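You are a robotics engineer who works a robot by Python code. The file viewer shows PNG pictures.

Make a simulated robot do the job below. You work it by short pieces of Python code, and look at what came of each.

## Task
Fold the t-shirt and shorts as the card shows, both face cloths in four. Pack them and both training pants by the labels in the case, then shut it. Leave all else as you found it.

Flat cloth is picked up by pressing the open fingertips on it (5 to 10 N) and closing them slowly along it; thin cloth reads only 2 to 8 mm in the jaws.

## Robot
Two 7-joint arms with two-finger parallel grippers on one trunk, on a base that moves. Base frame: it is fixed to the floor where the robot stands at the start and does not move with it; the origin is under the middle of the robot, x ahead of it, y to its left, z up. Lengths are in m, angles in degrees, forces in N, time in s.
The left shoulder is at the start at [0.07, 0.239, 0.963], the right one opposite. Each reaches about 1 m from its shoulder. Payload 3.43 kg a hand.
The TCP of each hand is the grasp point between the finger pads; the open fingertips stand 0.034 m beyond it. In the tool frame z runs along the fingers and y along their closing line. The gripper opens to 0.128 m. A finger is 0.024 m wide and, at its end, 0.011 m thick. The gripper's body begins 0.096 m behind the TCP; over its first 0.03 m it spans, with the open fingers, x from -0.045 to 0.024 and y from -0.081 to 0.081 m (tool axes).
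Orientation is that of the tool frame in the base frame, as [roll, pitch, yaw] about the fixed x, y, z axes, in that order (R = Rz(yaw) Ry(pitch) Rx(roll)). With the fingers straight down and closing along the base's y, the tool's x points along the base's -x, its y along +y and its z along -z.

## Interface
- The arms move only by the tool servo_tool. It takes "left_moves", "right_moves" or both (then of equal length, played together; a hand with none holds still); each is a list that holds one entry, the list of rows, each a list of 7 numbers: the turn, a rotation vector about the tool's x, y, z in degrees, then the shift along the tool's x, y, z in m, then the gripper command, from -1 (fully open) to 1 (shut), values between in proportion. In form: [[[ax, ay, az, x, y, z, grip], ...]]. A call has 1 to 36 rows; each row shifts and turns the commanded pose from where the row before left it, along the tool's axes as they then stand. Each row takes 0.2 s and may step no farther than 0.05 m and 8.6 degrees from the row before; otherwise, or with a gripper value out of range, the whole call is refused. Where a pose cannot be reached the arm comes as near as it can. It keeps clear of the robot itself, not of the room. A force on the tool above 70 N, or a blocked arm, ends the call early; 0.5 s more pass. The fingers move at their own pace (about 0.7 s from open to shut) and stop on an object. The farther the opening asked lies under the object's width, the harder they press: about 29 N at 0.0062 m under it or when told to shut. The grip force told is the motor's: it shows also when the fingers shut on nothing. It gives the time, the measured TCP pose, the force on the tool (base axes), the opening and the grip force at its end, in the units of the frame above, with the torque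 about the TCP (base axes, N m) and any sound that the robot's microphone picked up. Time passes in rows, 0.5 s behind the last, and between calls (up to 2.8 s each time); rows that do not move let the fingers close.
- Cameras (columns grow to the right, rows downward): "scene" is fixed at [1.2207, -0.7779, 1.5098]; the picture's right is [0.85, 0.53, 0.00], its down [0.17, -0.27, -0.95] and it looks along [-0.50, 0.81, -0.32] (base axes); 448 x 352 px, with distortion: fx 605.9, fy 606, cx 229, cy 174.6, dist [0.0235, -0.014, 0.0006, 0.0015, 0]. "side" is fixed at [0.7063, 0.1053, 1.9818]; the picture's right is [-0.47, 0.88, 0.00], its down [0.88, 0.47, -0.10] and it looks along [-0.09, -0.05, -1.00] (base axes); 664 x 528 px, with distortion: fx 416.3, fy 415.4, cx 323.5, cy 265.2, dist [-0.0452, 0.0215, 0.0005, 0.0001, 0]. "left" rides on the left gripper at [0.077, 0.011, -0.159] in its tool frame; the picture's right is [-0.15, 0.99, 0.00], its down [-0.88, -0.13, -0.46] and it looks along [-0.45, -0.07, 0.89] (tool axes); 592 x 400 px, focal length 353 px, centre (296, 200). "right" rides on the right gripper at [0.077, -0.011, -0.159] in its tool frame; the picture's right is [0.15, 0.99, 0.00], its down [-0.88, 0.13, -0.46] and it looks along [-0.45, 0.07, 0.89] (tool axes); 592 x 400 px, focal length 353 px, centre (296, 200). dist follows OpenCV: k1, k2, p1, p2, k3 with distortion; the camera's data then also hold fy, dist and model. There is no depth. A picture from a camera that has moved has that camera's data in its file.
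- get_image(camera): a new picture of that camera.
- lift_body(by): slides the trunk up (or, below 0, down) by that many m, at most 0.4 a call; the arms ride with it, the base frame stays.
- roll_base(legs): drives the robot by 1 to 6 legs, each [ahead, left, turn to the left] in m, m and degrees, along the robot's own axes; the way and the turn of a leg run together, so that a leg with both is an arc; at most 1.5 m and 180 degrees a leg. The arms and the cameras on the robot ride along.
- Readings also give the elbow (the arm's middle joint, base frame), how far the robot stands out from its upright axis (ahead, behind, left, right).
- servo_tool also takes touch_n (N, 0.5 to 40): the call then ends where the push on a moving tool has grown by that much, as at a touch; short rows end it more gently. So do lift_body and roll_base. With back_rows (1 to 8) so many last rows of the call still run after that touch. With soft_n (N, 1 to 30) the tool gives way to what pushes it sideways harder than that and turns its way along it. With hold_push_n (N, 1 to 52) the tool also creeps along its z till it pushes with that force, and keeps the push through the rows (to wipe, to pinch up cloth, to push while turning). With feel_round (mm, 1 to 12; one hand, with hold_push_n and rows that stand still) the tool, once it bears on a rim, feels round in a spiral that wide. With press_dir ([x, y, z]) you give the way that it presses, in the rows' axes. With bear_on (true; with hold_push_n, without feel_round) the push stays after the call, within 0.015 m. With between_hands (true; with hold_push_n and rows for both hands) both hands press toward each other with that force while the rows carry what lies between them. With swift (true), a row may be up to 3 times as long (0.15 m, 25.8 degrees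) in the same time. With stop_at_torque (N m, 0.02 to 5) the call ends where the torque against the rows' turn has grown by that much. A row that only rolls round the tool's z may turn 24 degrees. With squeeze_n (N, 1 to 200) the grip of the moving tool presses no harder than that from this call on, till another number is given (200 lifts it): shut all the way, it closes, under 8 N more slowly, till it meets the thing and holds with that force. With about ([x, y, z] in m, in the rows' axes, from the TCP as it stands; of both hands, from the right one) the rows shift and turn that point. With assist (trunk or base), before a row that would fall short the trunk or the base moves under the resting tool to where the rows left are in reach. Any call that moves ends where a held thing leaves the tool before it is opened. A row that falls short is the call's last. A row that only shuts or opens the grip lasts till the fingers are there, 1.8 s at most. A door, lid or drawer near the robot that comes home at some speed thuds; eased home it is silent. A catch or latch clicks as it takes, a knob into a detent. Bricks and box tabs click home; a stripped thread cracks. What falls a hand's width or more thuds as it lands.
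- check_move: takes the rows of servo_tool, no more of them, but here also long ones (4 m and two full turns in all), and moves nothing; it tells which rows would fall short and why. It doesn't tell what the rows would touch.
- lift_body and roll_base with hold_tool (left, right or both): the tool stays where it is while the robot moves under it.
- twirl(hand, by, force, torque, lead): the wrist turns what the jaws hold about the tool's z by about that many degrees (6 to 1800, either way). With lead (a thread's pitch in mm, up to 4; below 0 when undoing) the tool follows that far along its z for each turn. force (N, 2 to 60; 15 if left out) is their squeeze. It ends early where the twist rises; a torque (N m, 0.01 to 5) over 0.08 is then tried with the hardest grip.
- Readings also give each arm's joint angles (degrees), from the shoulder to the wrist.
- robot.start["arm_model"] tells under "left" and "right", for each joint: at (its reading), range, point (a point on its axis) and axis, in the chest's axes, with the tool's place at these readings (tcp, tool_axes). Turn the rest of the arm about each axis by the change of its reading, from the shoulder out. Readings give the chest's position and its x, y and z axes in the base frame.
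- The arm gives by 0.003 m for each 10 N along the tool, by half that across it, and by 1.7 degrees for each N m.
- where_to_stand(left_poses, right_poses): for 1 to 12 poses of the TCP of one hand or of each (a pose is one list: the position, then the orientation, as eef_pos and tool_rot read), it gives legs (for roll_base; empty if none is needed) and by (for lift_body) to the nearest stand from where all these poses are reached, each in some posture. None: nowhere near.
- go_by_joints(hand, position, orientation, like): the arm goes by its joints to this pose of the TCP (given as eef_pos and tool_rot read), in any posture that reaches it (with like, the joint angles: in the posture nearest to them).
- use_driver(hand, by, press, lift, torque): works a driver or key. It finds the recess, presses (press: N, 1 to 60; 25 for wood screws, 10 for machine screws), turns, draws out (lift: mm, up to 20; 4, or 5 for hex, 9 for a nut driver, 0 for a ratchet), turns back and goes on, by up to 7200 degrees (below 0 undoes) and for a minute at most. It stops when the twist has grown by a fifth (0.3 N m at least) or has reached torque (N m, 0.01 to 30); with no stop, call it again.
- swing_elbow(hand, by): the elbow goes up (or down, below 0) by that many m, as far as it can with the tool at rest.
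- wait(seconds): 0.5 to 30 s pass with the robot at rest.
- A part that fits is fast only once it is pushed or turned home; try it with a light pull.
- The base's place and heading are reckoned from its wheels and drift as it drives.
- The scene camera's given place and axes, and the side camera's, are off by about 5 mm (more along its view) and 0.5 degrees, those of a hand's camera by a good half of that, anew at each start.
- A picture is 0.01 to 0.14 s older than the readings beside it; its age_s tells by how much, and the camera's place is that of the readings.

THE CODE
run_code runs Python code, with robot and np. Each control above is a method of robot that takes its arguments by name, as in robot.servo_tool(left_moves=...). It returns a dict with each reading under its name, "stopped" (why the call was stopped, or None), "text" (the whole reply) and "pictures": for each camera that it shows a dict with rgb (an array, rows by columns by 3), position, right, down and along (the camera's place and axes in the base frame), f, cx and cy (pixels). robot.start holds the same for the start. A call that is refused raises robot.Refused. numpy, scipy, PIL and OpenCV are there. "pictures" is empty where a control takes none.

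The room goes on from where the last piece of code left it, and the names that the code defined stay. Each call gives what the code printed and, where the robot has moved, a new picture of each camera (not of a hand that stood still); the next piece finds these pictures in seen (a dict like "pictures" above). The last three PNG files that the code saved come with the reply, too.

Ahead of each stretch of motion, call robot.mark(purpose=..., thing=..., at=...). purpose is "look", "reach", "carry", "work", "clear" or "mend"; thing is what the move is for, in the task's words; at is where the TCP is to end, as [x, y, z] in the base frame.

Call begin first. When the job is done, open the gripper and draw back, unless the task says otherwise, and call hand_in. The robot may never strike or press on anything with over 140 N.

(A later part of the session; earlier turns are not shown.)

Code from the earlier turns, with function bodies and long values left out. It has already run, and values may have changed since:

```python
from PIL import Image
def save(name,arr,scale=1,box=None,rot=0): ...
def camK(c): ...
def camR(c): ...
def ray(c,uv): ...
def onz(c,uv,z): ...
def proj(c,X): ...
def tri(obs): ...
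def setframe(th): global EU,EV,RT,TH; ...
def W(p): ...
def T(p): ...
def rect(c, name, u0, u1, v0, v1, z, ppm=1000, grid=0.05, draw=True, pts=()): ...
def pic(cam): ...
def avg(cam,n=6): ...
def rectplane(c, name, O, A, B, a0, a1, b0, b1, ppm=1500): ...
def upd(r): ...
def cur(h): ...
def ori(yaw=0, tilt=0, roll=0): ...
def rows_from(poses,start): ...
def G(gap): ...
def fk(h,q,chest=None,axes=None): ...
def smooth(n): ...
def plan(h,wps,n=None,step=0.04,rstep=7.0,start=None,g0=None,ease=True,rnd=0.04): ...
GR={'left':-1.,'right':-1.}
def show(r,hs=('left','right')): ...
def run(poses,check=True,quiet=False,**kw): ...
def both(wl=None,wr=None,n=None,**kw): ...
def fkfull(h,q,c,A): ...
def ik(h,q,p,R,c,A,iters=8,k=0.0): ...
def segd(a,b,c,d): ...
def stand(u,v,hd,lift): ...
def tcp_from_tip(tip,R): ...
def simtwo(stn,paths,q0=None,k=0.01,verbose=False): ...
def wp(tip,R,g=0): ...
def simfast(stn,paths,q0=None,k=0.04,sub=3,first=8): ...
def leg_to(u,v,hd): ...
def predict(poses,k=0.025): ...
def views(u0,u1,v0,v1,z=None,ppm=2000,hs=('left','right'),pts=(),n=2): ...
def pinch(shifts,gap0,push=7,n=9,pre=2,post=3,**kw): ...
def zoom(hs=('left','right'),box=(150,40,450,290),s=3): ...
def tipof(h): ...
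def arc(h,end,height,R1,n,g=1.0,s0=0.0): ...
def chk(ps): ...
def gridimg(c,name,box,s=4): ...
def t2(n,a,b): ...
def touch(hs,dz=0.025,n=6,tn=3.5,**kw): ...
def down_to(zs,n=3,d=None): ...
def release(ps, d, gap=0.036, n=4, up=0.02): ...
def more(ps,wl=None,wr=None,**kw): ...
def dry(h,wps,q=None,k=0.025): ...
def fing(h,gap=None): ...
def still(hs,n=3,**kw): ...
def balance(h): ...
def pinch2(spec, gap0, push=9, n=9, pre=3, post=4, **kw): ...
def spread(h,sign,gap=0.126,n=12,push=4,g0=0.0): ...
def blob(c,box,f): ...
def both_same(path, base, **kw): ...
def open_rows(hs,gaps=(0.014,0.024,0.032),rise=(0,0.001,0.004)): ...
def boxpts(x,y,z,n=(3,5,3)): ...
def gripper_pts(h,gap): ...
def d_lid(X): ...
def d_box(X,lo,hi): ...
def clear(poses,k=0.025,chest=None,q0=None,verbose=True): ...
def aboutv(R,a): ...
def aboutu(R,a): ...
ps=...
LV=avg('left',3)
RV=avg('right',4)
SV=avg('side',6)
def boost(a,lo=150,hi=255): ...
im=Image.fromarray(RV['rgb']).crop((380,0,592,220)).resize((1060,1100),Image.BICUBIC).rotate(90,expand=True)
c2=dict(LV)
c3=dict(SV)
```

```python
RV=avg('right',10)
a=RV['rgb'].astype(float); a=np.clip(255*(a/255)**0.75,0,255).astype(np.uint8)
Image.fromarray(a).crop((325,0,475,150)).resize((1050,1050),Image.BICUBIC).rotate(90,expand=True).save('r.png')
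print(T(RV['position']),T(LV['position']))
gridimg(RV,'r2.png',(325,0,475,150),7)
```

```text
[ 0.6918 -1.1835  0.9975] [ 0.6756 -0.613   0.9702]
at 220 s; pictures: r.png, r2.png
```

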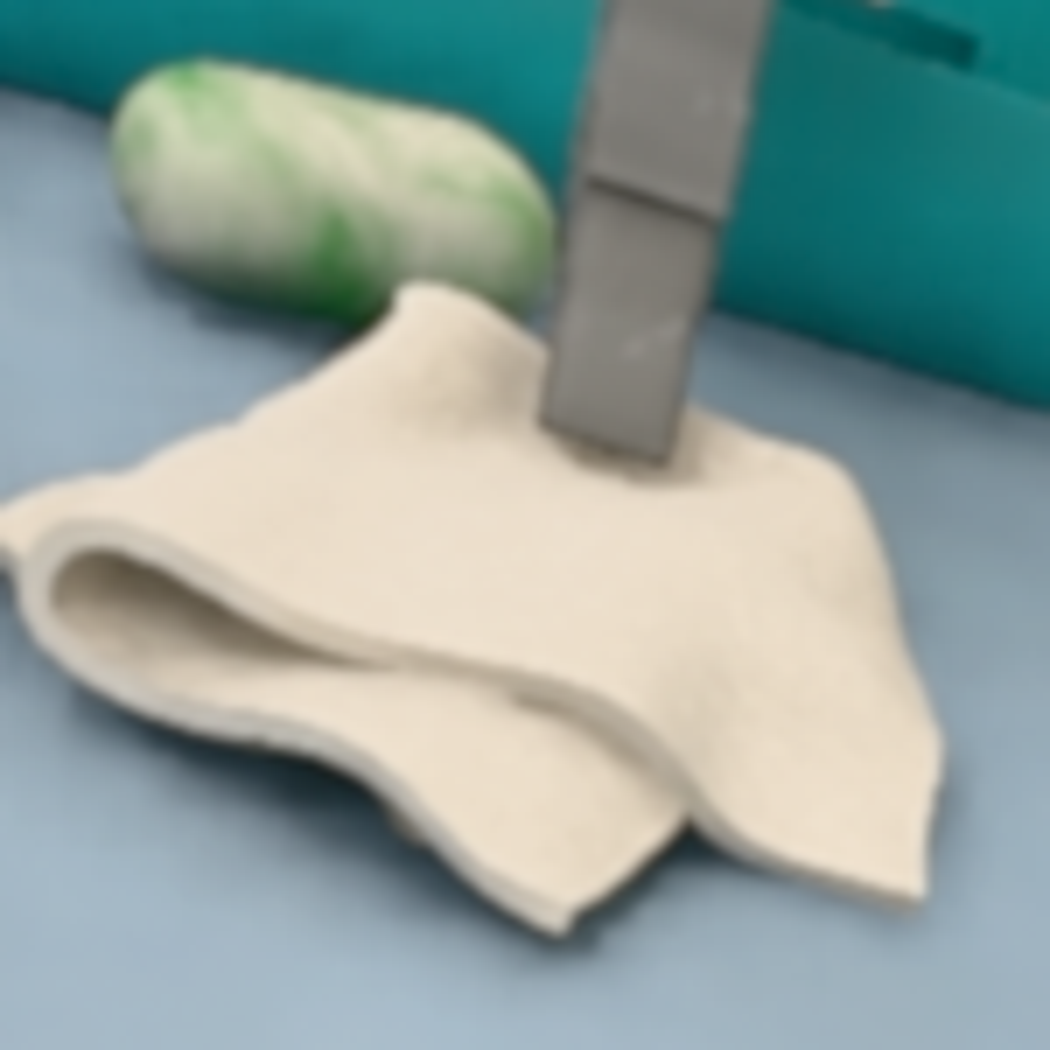

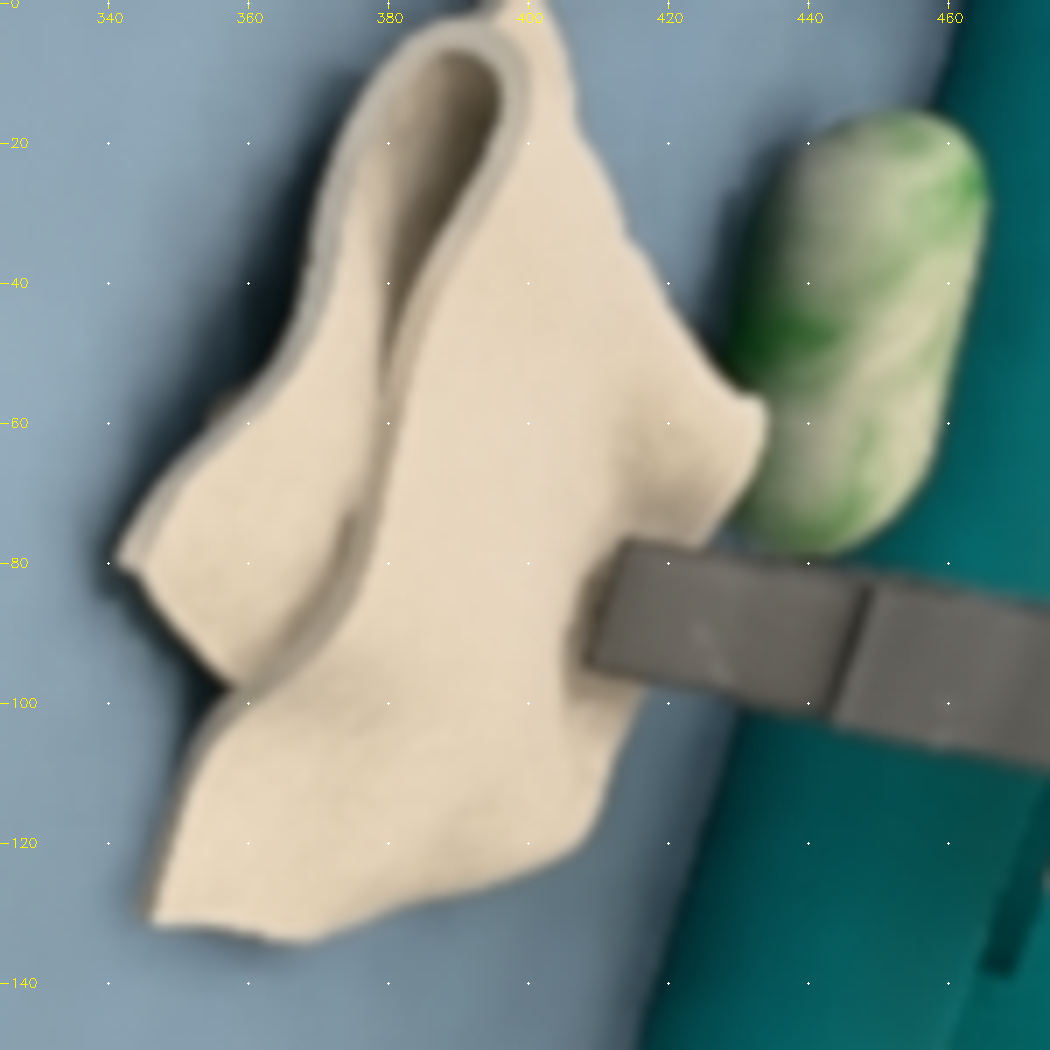

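```python
t2('B tip',(138,148),(342,80))
t2('A tip',(199,215),(346.5,131))
for nm,uv,z in[('B far edge',(358,97),0.79),('B near edge1',(352,65),0.79),('B near edge2',(363,53),0.797),('C tip',(355,57),0.783),('A edge1',(354,106),0.786),('A edge2',(368,134),0.786)]:
    print(nm,np.round(T(onz(RV,uv,z)),3))
for nm,uv,z in[('B near',(132,130),0.79),('B near2',(127,112),0.80),('B near3',(131,90),0.80),('B far',(153,152),0.79),('A e',(192,186),0.787),('A e2',(235,229),0.787)]:
    print(nm,np.round(T(onz(LV,uv,z)),3))
```

```text
B tip [ 0.7415 -0.8535  0.79  ] [array([-0.1, -0.8]), array([0. , 0.6])]
A tip [ 0.8018 -0.8159  0.7864] [array([ 0., -0.]), array([0., 0.])]
B far edge [ 0.761 -0.813  0.79 ]
B near edge1 [ 0.726 -0.84   0.79 ]
B near edge2 [ 0.713 -0.835  0.797]
C tip [ 0.719 -0.826  0.783]
A edge1 [ 0.772 -0.81   0.786]
A edge2 [ 0.813 -0.757  0.786]
B near [ 0.728 -0.853  0.79 ]
B near2 [ 0.712 -0.838  0.8  ]
B near3 [ 0.697 -0.825  0.8  ]
B far [ 0.745 -0.839  0.79 ]
A e [ 0.775 -0.813  0.787]
A e2 [ 0.811 -0.782  0.787]
at 220 s; pictures: none, as the robot has not moved
```

```python
g=G(0.052); Rb=ori(-74,-7)
ps=both(None,[wp([0.745,-0.92,0.86],ori(-55,-5,12),g),wp([0.739,-0.848,0.83],Rb,g),wp([0.739,-0.8435,0.787],Rb,g)],step=0.025,rstep=7,rnd=0.03)
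predict(ps); print(chk(ps))
robot.mark(purpose='mend',thing='cream face cloth',at=list(ps['right'][-1][0]))
r=run(ps)
V2=views(0.64,0.86,-0.92,-0.70,z=0.79,ppm=3600,pts=fing('right'),hs=('right',))
zoom(box=(0,0,592,290),s=1.6)
```

```text
right n 17 elbow min [ 0.51 -1.45  1.04] max [ 0.7  -1.21  1.11] wrist max [ 0.76 -0.88  1.12] err 0.000 lim 0.81 q [ 85.  21. -93. 107. -93.  80. -20.]
arms apart 0.15
every row is in reach
t 224.6 stopped None
right T [ 0.7404 -0.8462  0.8213] rot [180.0, -7.1, 130.6] F [-0.2 -0.  -0.5] gap 0.0514 gf 0.0 elb [ 0.69 -1.21  1.07] q [84.1, 20.6, -92.0, 107.2, -94.2, 81.0, -19.7]
  > right joints allow a turn about the tool's z of: [190.0, -150.0]
at 225 s; pictures: scene, right, side, right_top.png, zoom.png
```

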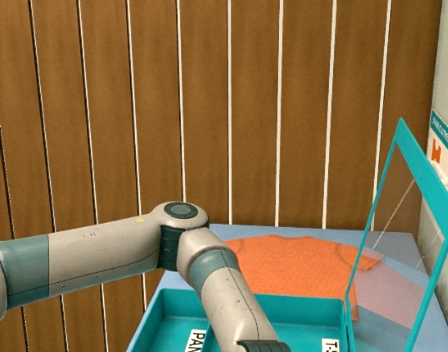

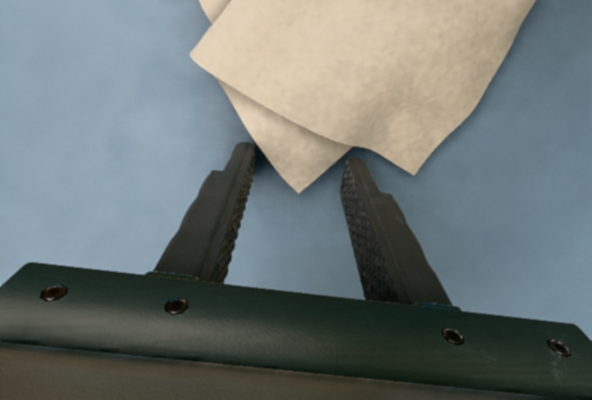

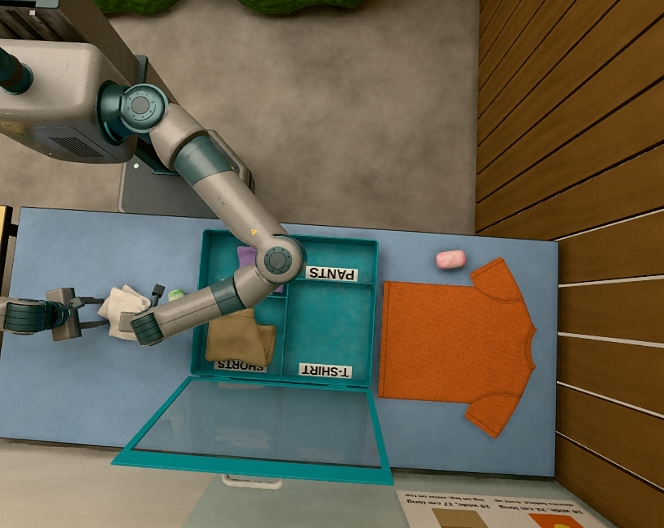

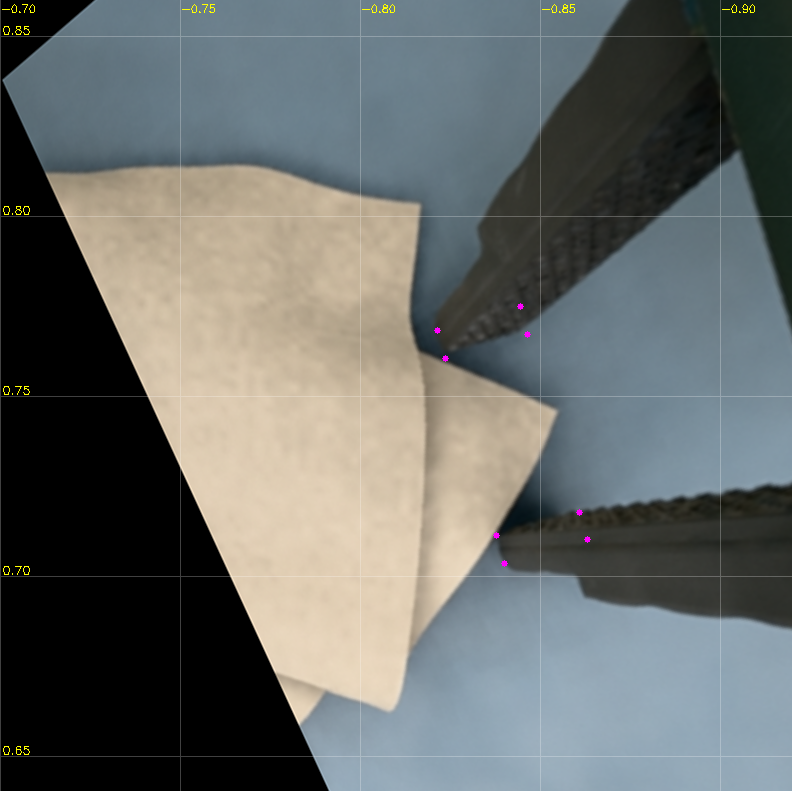

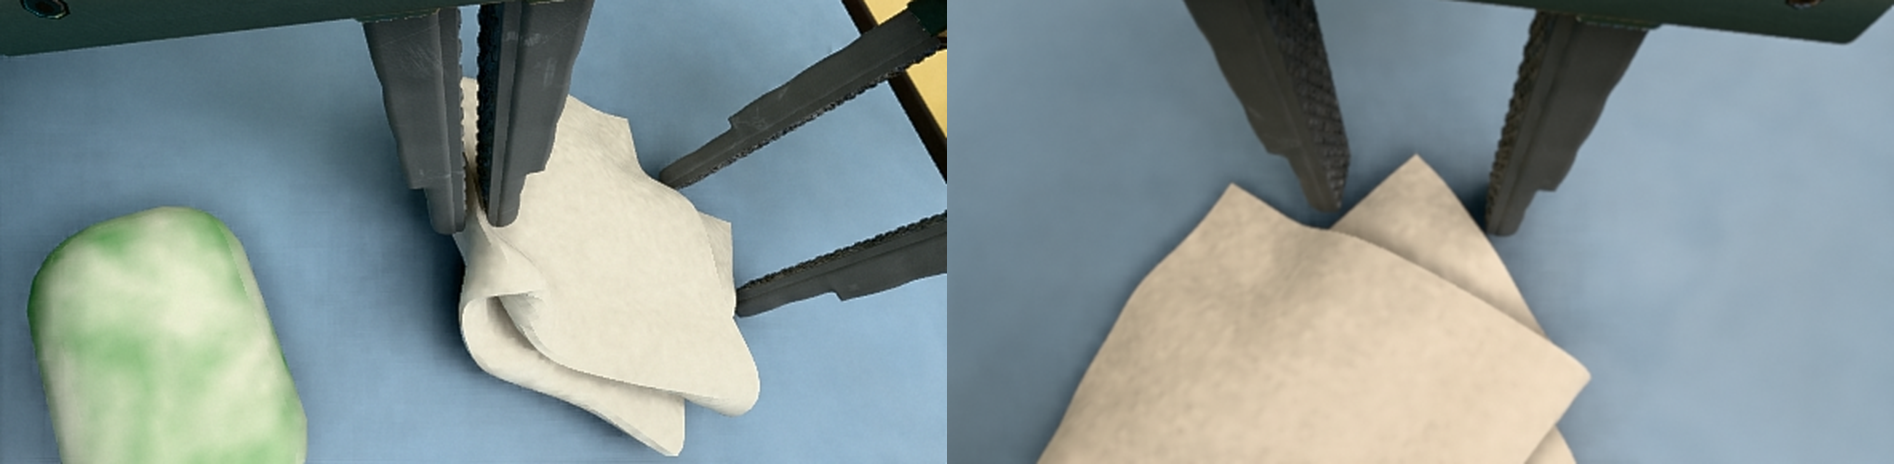

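```python
down_to({'right':0.8175},n=2,d={'right':[0,0.001,0]})
r=pinch2({'right':([0,0,0],0,0)},0.052,push=3,n=9,pre=2,post=5)
zoom(box=(0,0,592,290),s=1.6)
```

```text
t 230.5 stopped None
right T [ 0.7405 -0.8459  0.8153] rot [179.9, -7.4, 130.7] F [0.6 0.2 1.7] gap 0.003 gf 28.8 elb [ 0.69 -1.21  1.07] q [83.4, 20.7, -92.1, 107.1, -94.9, 80.5, -19.9]
  > right joints allow a turn about the tool's z of: [190.0, -150.0]
at 231 s; pictures: scene, right, side, zoom.png
```

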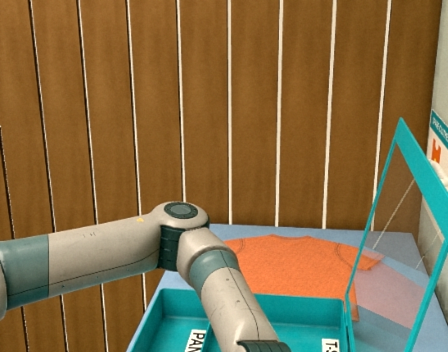

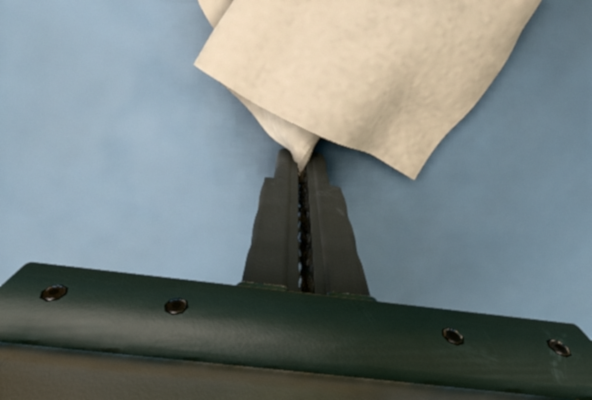

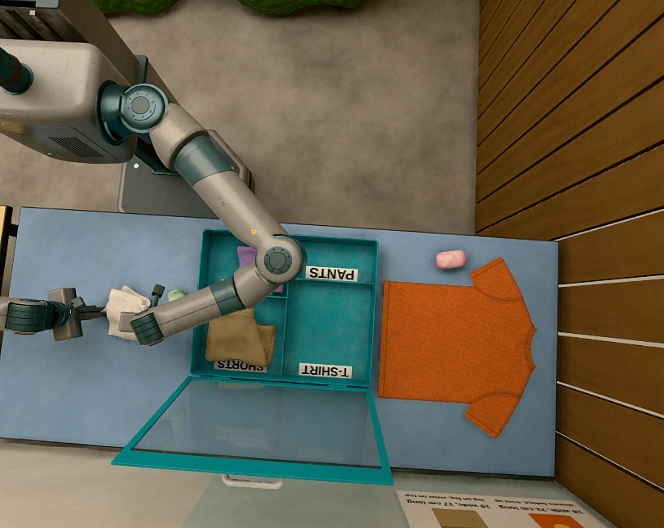

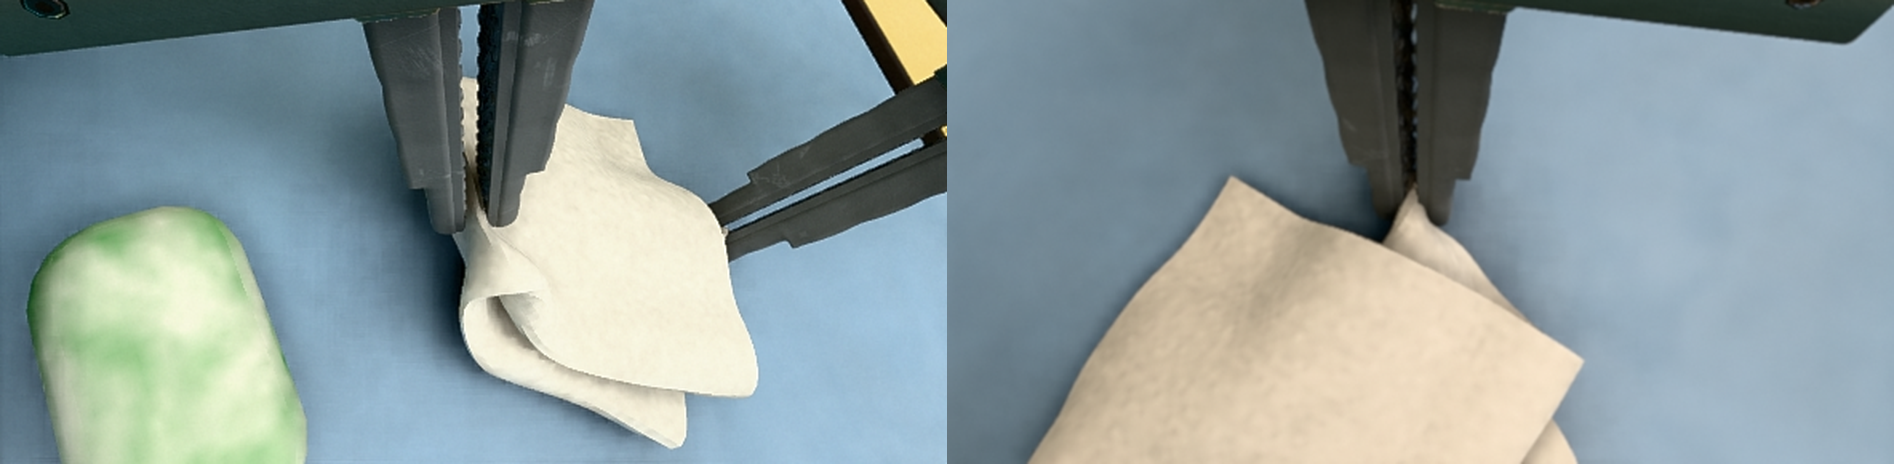

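```python
def gg(ps):
    d=[]
    n=len(list(ps.values())[0])
    for i in range(n):
        P_={}
        for h in('left','right'):
            p,R,g=ps[h][i] if h in ps else (*cur(h),GR[h])
            X=gripper_pts(h,(1-g)*0.064); P_[h]=R.apply(X)+p
        d.append(np.linalg.norm(P_['left'][:,None]-P_['right'][None],axis=2).min())
    print('grippers apart %.3f at row %d, end %.3f'%(min(d),int(np.argmin(d)),d[-1]))
ps1=both(None,[wp([0.725,-0.857,0.797],ori(-80,-14),1),wp([0.67,-0.868,0.802],ori(-95,-24),1),wp([0.625,-0.855,0.802],ori(-105,-30),1)],step=0.016,rstep=5,rnd=0.02)
gg(ps1); predict(ps1)
robot.mark(purpose='mend',thing='cream face cloth',at=list(ps1['right'][-1][0]))
r=run(ps1)
ps=open_rows(('left',),gaps=(0.016,0.026,0.034),rise=(0,0.002,0.006))
ps=more(ps,[wp([0.752,-0.70,0.85],ori(-5,0,-20),G(0.04)),wp([0.80,-0.79,0.865],ori(-50,0,0),G(0.05))],step=0.025,rnd=0.03)
gg(ps); predict(ps); clear(ps)
r=run(ps)
V2=views(0.56,0.90,-0.95,-0.6,z=0.787,ppm=2400,pts=fing('left'))
```

```text
grippers apart 0.051 at row 0, end 0.166
right n 10 elbow min [ 0.63 -1.32  1.01] max [ 0.69 -1.22  1.07] wrist max [ 0.75 -0.89  1.06] err 0.000 lim 0.95 q [  72.   37.  -86.  141. -119.   70.   29.]
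arms apart 0.16
t 233.3 stopped None
right T [ 0.6202 -0.8714  0.8301] rot [179.9, -29.9, 99.4] F [ 1.6  1.6 -0.9] gap 0.003 gf 29.1 elb [ 0.63 -1.32  1.  ] q [71.4, 36.9, -85.7, 140.8, -119.1, 70.6, 29.0]
  > right joints allow a turn about the tool's z of: [170.0, -260.0]
grippers apart 0.092 at row 13, end 0.092
left n 14 elbow min [ 0.58 -0.47  1.08] max [ 0.69 -0.3   1.14] wrist max [ 0.8  -0.59  1.14] err 0.000 lim 0.77 q [ 94.  23. -93. 100.  94. -88.  27.]
arms apart 0.21
left {'case': (0.05, 'hand', 0)} [ 94  23 -93 100  94 -88  27] elb [ 0.69 -0.47  1.14]
t 236.8 stopped None
left T [ 0.8001 -0.79    0.8984] rot [-179.7, -0.2, 154.7] F [-0.4  0.3 -0.6] gap 0.0503 gf 0.1 elb [ 0.69 -0.47  1.17] q [97.9, 23.1, -98.0, 100.3, 96.5, -83.9, 26.7]
  > left joints allow a turn about the tool's z of: [190.0, -160.0]
at 237 s; pictures: scene, right, left, side, left_top.png, right_top.png
```

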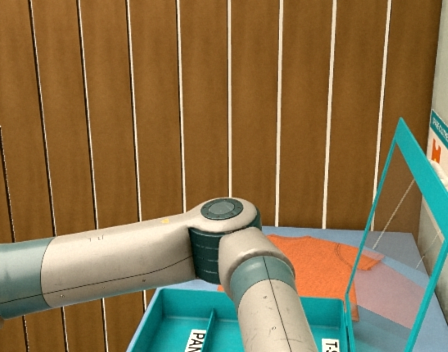

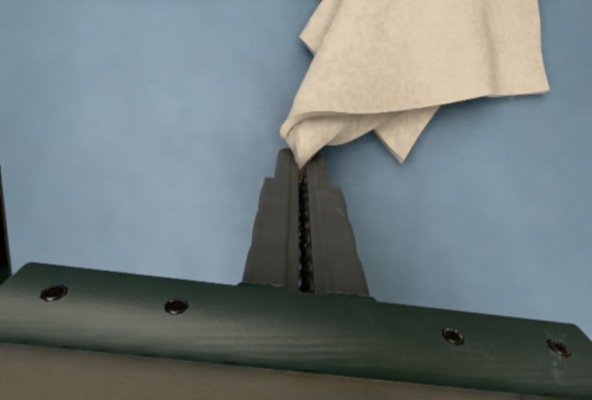

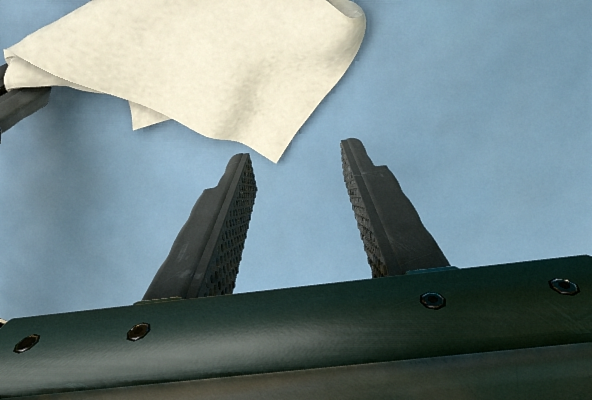

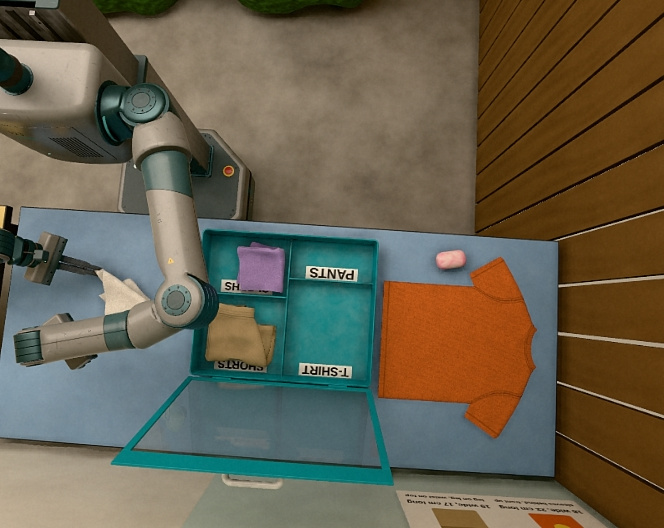

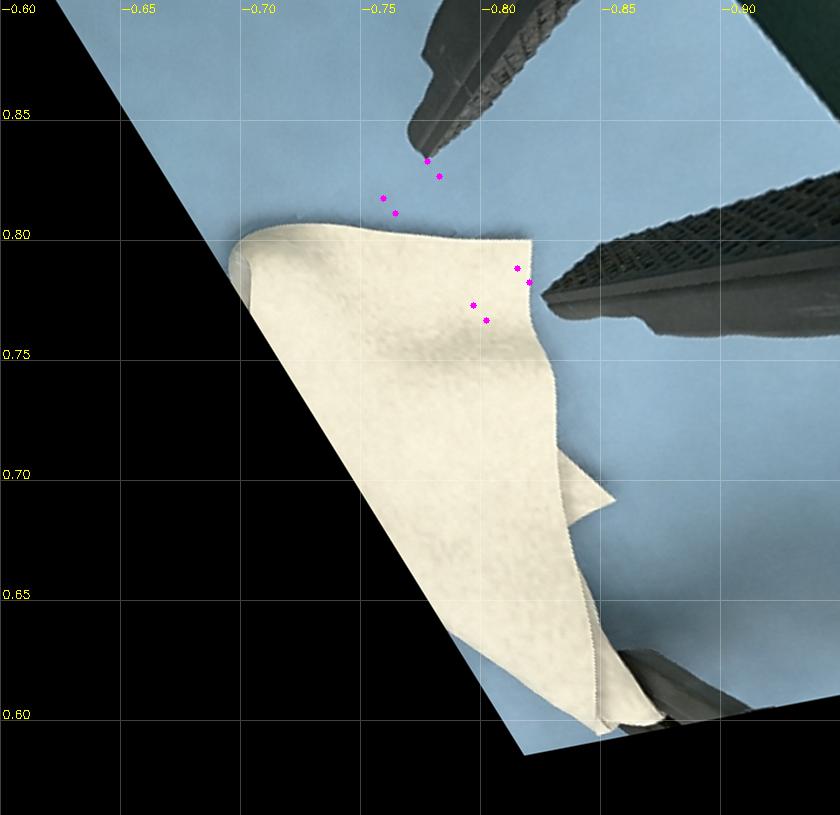

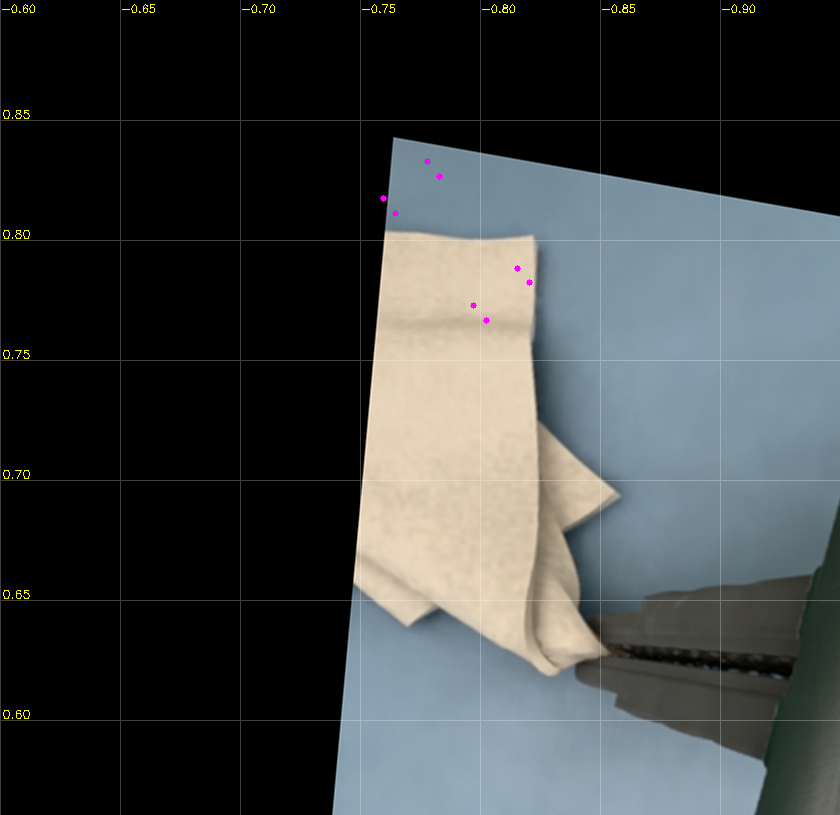

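```python
g=G(0.032)
ps=both([wp([0.790,-0.806,0.82],ori(-45),g),wp([0.789,-0.8075,0.789],ori(-45),g)],step=0.018,rnd=0.02); gg(ps)
robot.mark(purpose='mend',thing='cream face cloth',at=list(ps['left'][-1][0]))
r=run(ps,quiet=True)
still(['left'],4,hold_push_n=7); b=np.clip(balance('left'),-1,1)
r=pinch2({'left':([0,0,0],0.8*b,0.8*b)},0.032,push=8,n=7,pre=1,post=5)
zoom(box=(0,0,592,290),s=1.6)
```

```text
grippers apart 0.069 at row 5, end 0.069
left F tool [-0.2  0.1 -7.2] load centre y -0.0114 of +-0.0203, x 0.0101 tool y in table [0.711 0.703 0.005] z 0.8173
t 243.9 stopped None
left T [ 0.7897 -0.8087  0.8172] rot [-179.8, 0.2, 159.1] F [-0.8  0.2  8.8] gap 0.0041 gf 28.6 elb [ 0.7  -0.49  1.12] q [90.6, 20.6, -101.6, 100.3, 88.4, -78.4, 34.5]
  > left joints allow a turn about the tool's z of: [200.0, -140.0]
at 244 s; pictures: scene, left, side, zoom.png
```

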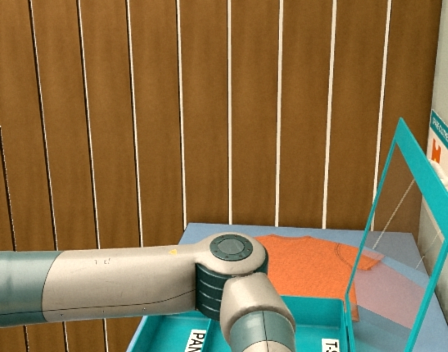

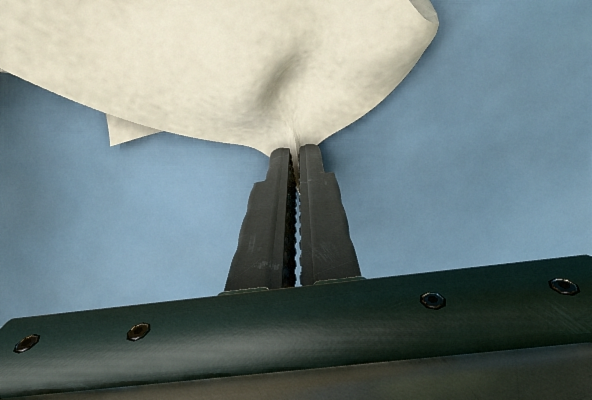

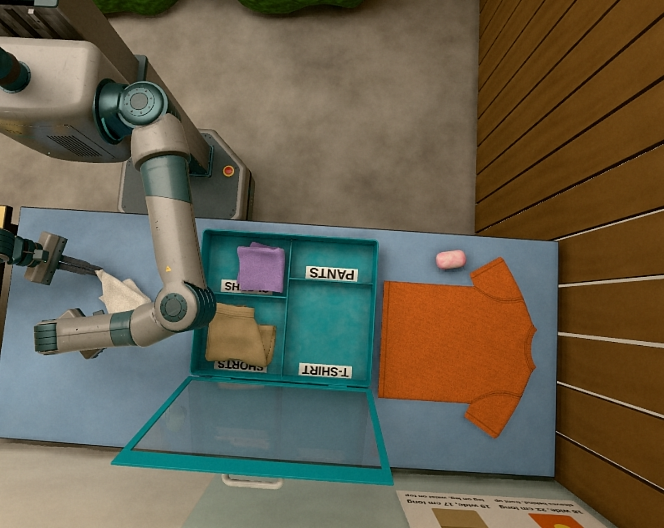

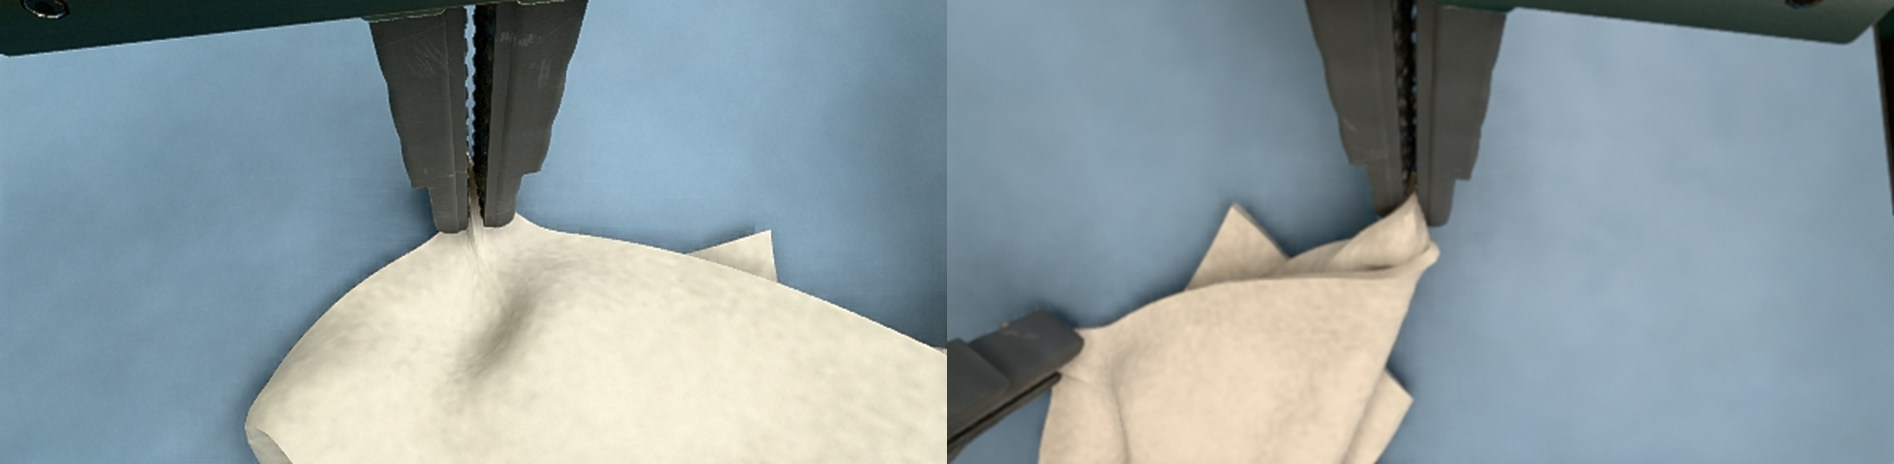

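```python
a0,b0=tipof('left'),tipof('right'); c0_=(a0+b0)/2; d0=a0-b0; ang0=np.degrees(np.arctan2(d0[1],d0[0])); L0=np.hypot(*d0[:2]); print(ang0,L0)
wl=[];wr=[]
for s,zz,LL in[(0.15,0.86,0.185),(0.45,0.96,0.205),(0.75,1.03,0.213),(1.0,1.055,0.216)]:
    an=np.radians(ang0+(90-ang0)*s); cc=c0_[:2]+(np.array([0.75,-0.875])-c0_[:2])*s; e=np.array([np.cos(an),np.sin(an)])*LL/2
    wl.append(wp([*(cc+e),zz],ori(-45+88*s),1)); wr.append(wp([*(cc-e),zz],ori(-105-30*s,-30*(1-s)),1))
ps=both(wl,wr,step=0.025,rstep=5.5,rnd=0.03); gg(ps); predict(ps); clear(ps); print(chk(ps))
robot.mark(purpose='mend',thing='cream face cloth',at=list(ps['left'][-1][0]))
r=run(ps)
```

```text
15.784370900414954 0.17169697038127463
grippers apart 0.039 at row 16, end 0.047
left n 20 elbow min [ 0.65 -0.49  1.12] max [ 0.7  -0.45  1.29] wrist max [ 0.8  -0.76  1.33] err 0.000 lim 0.82 q [115.  27. -92. 103. 114. -94. 120.]
right n 20 elbow min [ 0.63 -1.33  1.01] max [ 0.64 -1.29  1.26] wrist max [ 0.75 -0.98  1.33] err 0.000 lim 0.97 q [111.  33. -86. 106. -69. 100.  30.]
arms apart 0.18
left {} [115  27 -92 103 114 -94 120] elb [ 0.65 -0.45  1.29]
right {} [111  33 -86 106 -69 100  30] elb [ 0.64 -1.29  1.26]
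every row is in reach
t 248.4 stopped None
left T [ 0.7503 -0.7671  1.0855] rot [-179.7, -0.1, -112.4] F [ 0.9 -3.3 -0.7] gap 0.0037 gf 28.8 elb [ 0.64 -0.45  1.3 ] q [117.1, 26.8, -94.9, 104.1, 115.0, -91.1, 119.8]
right T [ 0.7496 -0.9819  1.0876] rot [-179.9, -0.1, 69.6] F [-0.5  3.5 -0.7] gap 0.003 gf 28.7 elb [ 0.64 -1.29  1.25] q [109.4, 33.0, -84.1, 106.4, -69.5, 100.6, 31.1]
  > left joints allow a turn about the tool's z of: [300.0, -80.0]
  > right joints allow a turn about the tool's z of: [170.0, -200.0]
at 248 s; pictures: scene, right, left, side
```

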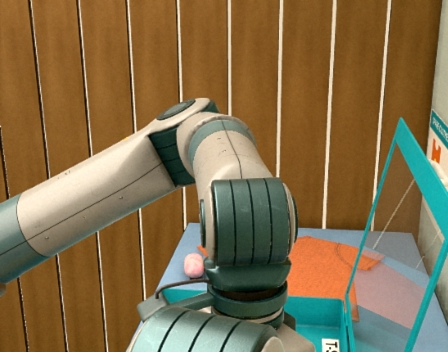

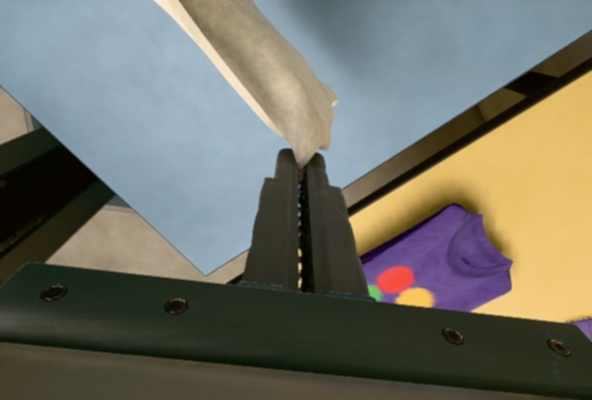

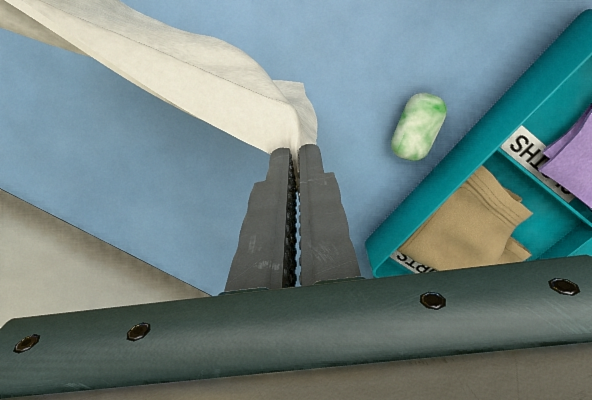

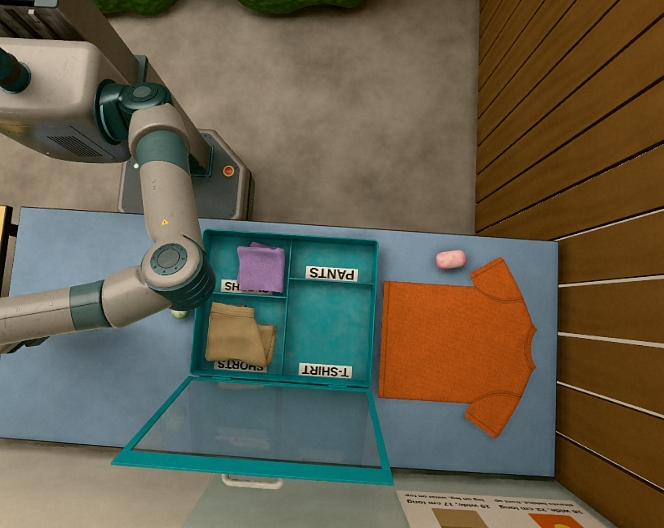

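```python
Rl,Rr_=ori(43),ori(-135)
pth=[(0.84,1.048),(0.865,1.03),(0.85,1.008),(0.695,0.905)]
ps=both([wp([u,-0.770,z],Rl,1) for u,z in pth],[wp([u,-0.979,z],Rr_,1) for u,z in pth],step=0.022,rnd=0.02)
predict(ps); clear(ps)
robot.mark(purpose='work',thing='cream face cloth',at=list(ps['left'][-1][0]))
r=run(ps)
V2=views(0.6,0.95,-1.08,-0.68,z=0.785,ppm=2000)
```

```text
left n 18 elbow min [ 0.65 -0.49  1.21] max [ 0.68 -0.43  1.3 ] wrist max [ 0.86 -0.77  1.32] err 0.000 lim 0.83 q [104.  28. -98. 121. 100. -83. 134.]
right n 18 elbow min [ 0.64 -1.31  1.2 ] max [ 0.66 -1.25  1.25] wrist max [ 0.86 -0.98  1.32] err 0.000 lim 0.87 q [103.  36. -97. 124. -81.  85.  42.]
arms apart 0.21
left {} [104  28 -98 121 100 -83 134] elb [ 0.67 -0.43  1.21]
right {} [103  36 -97 124 -81  85  42] elb [ 0.64 -1.31  1.2 ]
t 253.7 stopped None
left T [ 0.6941 -0.7691  0.9394] rot [179.4, 0.1, -112.5] F [ 0.6 -0.7 -0.2] gap 0.0037 gf 28.4 elb [ 0.66 -0.44  1.23] q [107.6, 27.8, -100.7, 120.6, 102.5, -80.7, 133.3]
right T [ 0.6952 -0.9793  0.9396] rot [-180.0, -0.2, 69.5] F [-0.1  1.2 -0.7] gap 0.003 gf 29.3 elb [ 0.64 -1.31  1.18] q [100.3, 36.1, -91.9, 123.7, -81.0, 88.8, 42.2]
  > left joints allow a turn about the tool's z of: [300.0, -40.0]
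  > right joints allow a turn about the tool's z of: [130.0, -210.0]
at 254 s; pictures: scene, right, left, side, left_top.png, right_top.png
```

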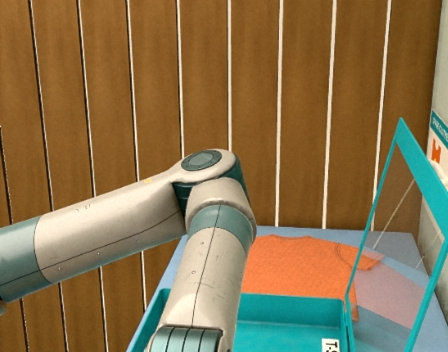

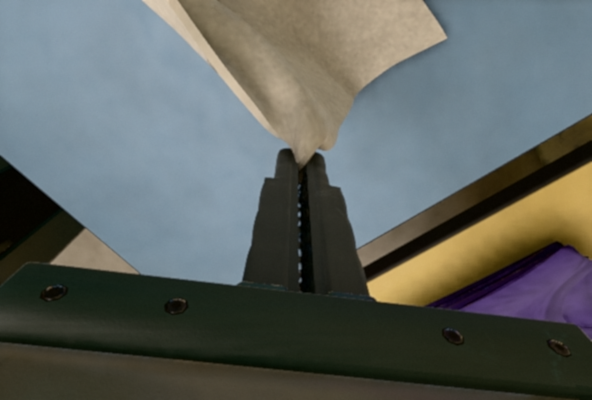

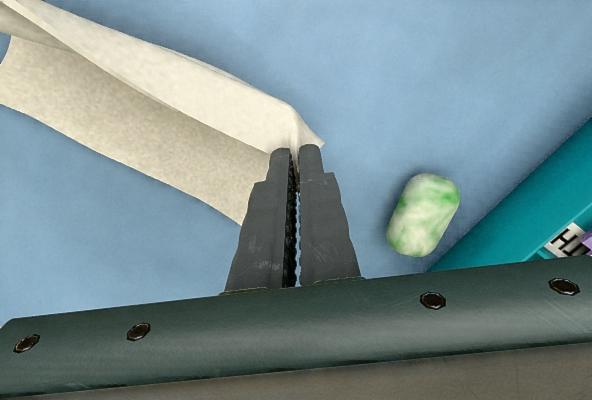

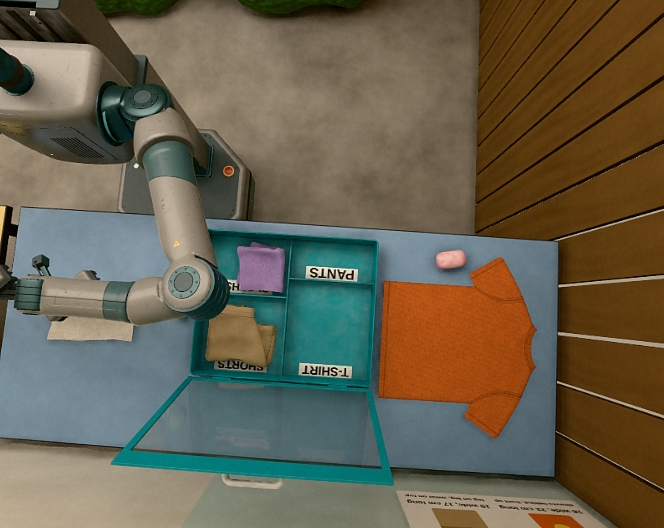

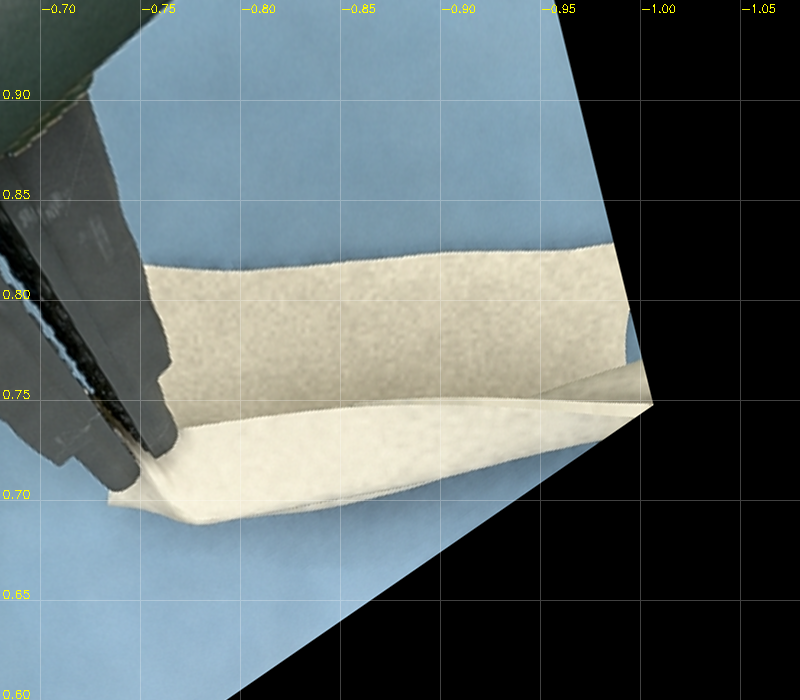

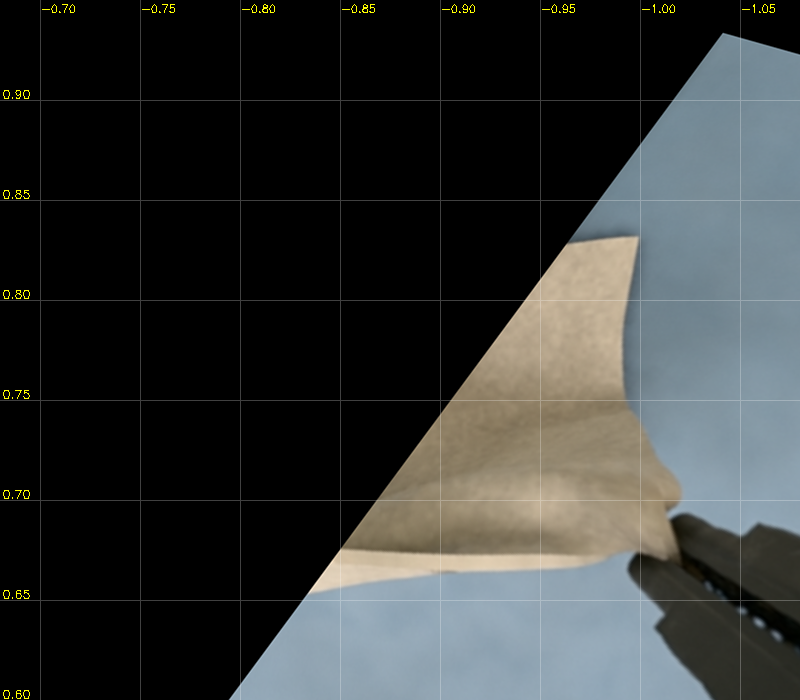

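```python
ps=both([wp([0.755,-0.768,0.868],Rl,1),wp([0.811,-0.764,0.794],Rl,1)],
        [wp([0.762,-0.977,0.868],aboutv(Rr_,-15),1),wp([0.820,-0.974,0.799],aboutv(Rr_,-30),1)],step=0.016,rstep=4,rnd=0.04)
gg(ps); predict(ps)
robot.mark(purpose='work',thing='cream face cloth',at=list(ps['left'][-1][0]))
r=run(ps,quiet=True)
ps=open_rows(('left','right'),gaps=(0.014,0.026,0.034),rise=(0,0.001,0.004))
ps=more(ps,[wp([0.818,-0.76,0.84],ori(38),G(0.04)),wp([0.79,-0.81,0.87],ori(20),G(0.055)),wp([0.765,-0.87,0.85],ori(2),G(0.06))],
           [wp([0.84,-0.985,0.84],aboutv(Rr_,-25),G(0.04)),wp([0.82,-1.08,0.91],ori(-100,0,-5),G(0.06)),wp([0.76,-1.12,0.95],ori(-50),G(0.068))],step=0.03,rstep=7,rnd=0.03)
gg(ps); predict(ps)
robot.mark(purpose='reach',thing='cream face cloth',at=list(ps['left'][-1][0]))
r=run(ps)
V2=views(0.6,0.95,-1.08,-0.68,z=0.787,ppm=2000,hs=('left',),pts=fing('left'))
```

```text
grippers apart 0.045 at row 0, end 0.061
left n 14 elbow min [ 0.67 -0.45  1.12] max [ 0.69 -0.44  1.22] wrist max [ 0.81 -0.76  1.17] err 0.000 lim 0.77 q [  92.   25. -100.   99.   90.  -80.  117.]
right n 14 elbow min [ 0.65 -1.31  1.09] max [ 0.7  -1.19  1.17] wrist max [ 0.96 -0.97  1.17] err 0.000 lim 0.88 q [  88.   18. -100.   64.  -66.  101.    1.]
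arms apart 0.21
grippers apart 0.060 at row 0, end 0.117
left n 20 elbow min [ 0.69 -0.54  1.14] max [ 0.71 -0.45  1.16] wrist max [ 0.82 -0.76  1.14] err 0.000 lim 0.74 q [ 95.  14. -95. 100.  94. -85.  88.]
right n 20 elbow min [ 0.57 -1.4   1.08] max [ 0.7  -1.19  1.18] wrist max [ 0.95 -0.97  1.22] err 0.000 lim 0.89 q [104.  51. -91. 112. -79.  95. -68.]
arms apart 0.21
t 261.9 stopped None
left T [ 0.7641 -0.8695  0.8839] rot [-180.0, -0.1, -153.7] F [ 0.3  0.5 -0.4] gap 0.0588 gf 0.1 elb [ 0.7  -0.54  1.18] q [99.8, 13.5, -101.4, 100.6, 97.9, -79.3, 87.4]
right T [ 0.7617 -1.1209  0.9835] rot [-179.9, -0.3, 154.5] F [-0.1  0.2 -0.3] gap 0.067 gf 0.1 elb [ 0.58 -1.4   1.16] q [99.6, 50.7, -85.5, 111.8, -79.7, 98.7, -68.0]
  > left joints allow a turn about the tool's z of: [260.0, -110.0]
  > right joints allow a turn about the tool's z of: [240.0, -100.0]
at 262 s; pictures: scene, right, left, side, left_top.png
```

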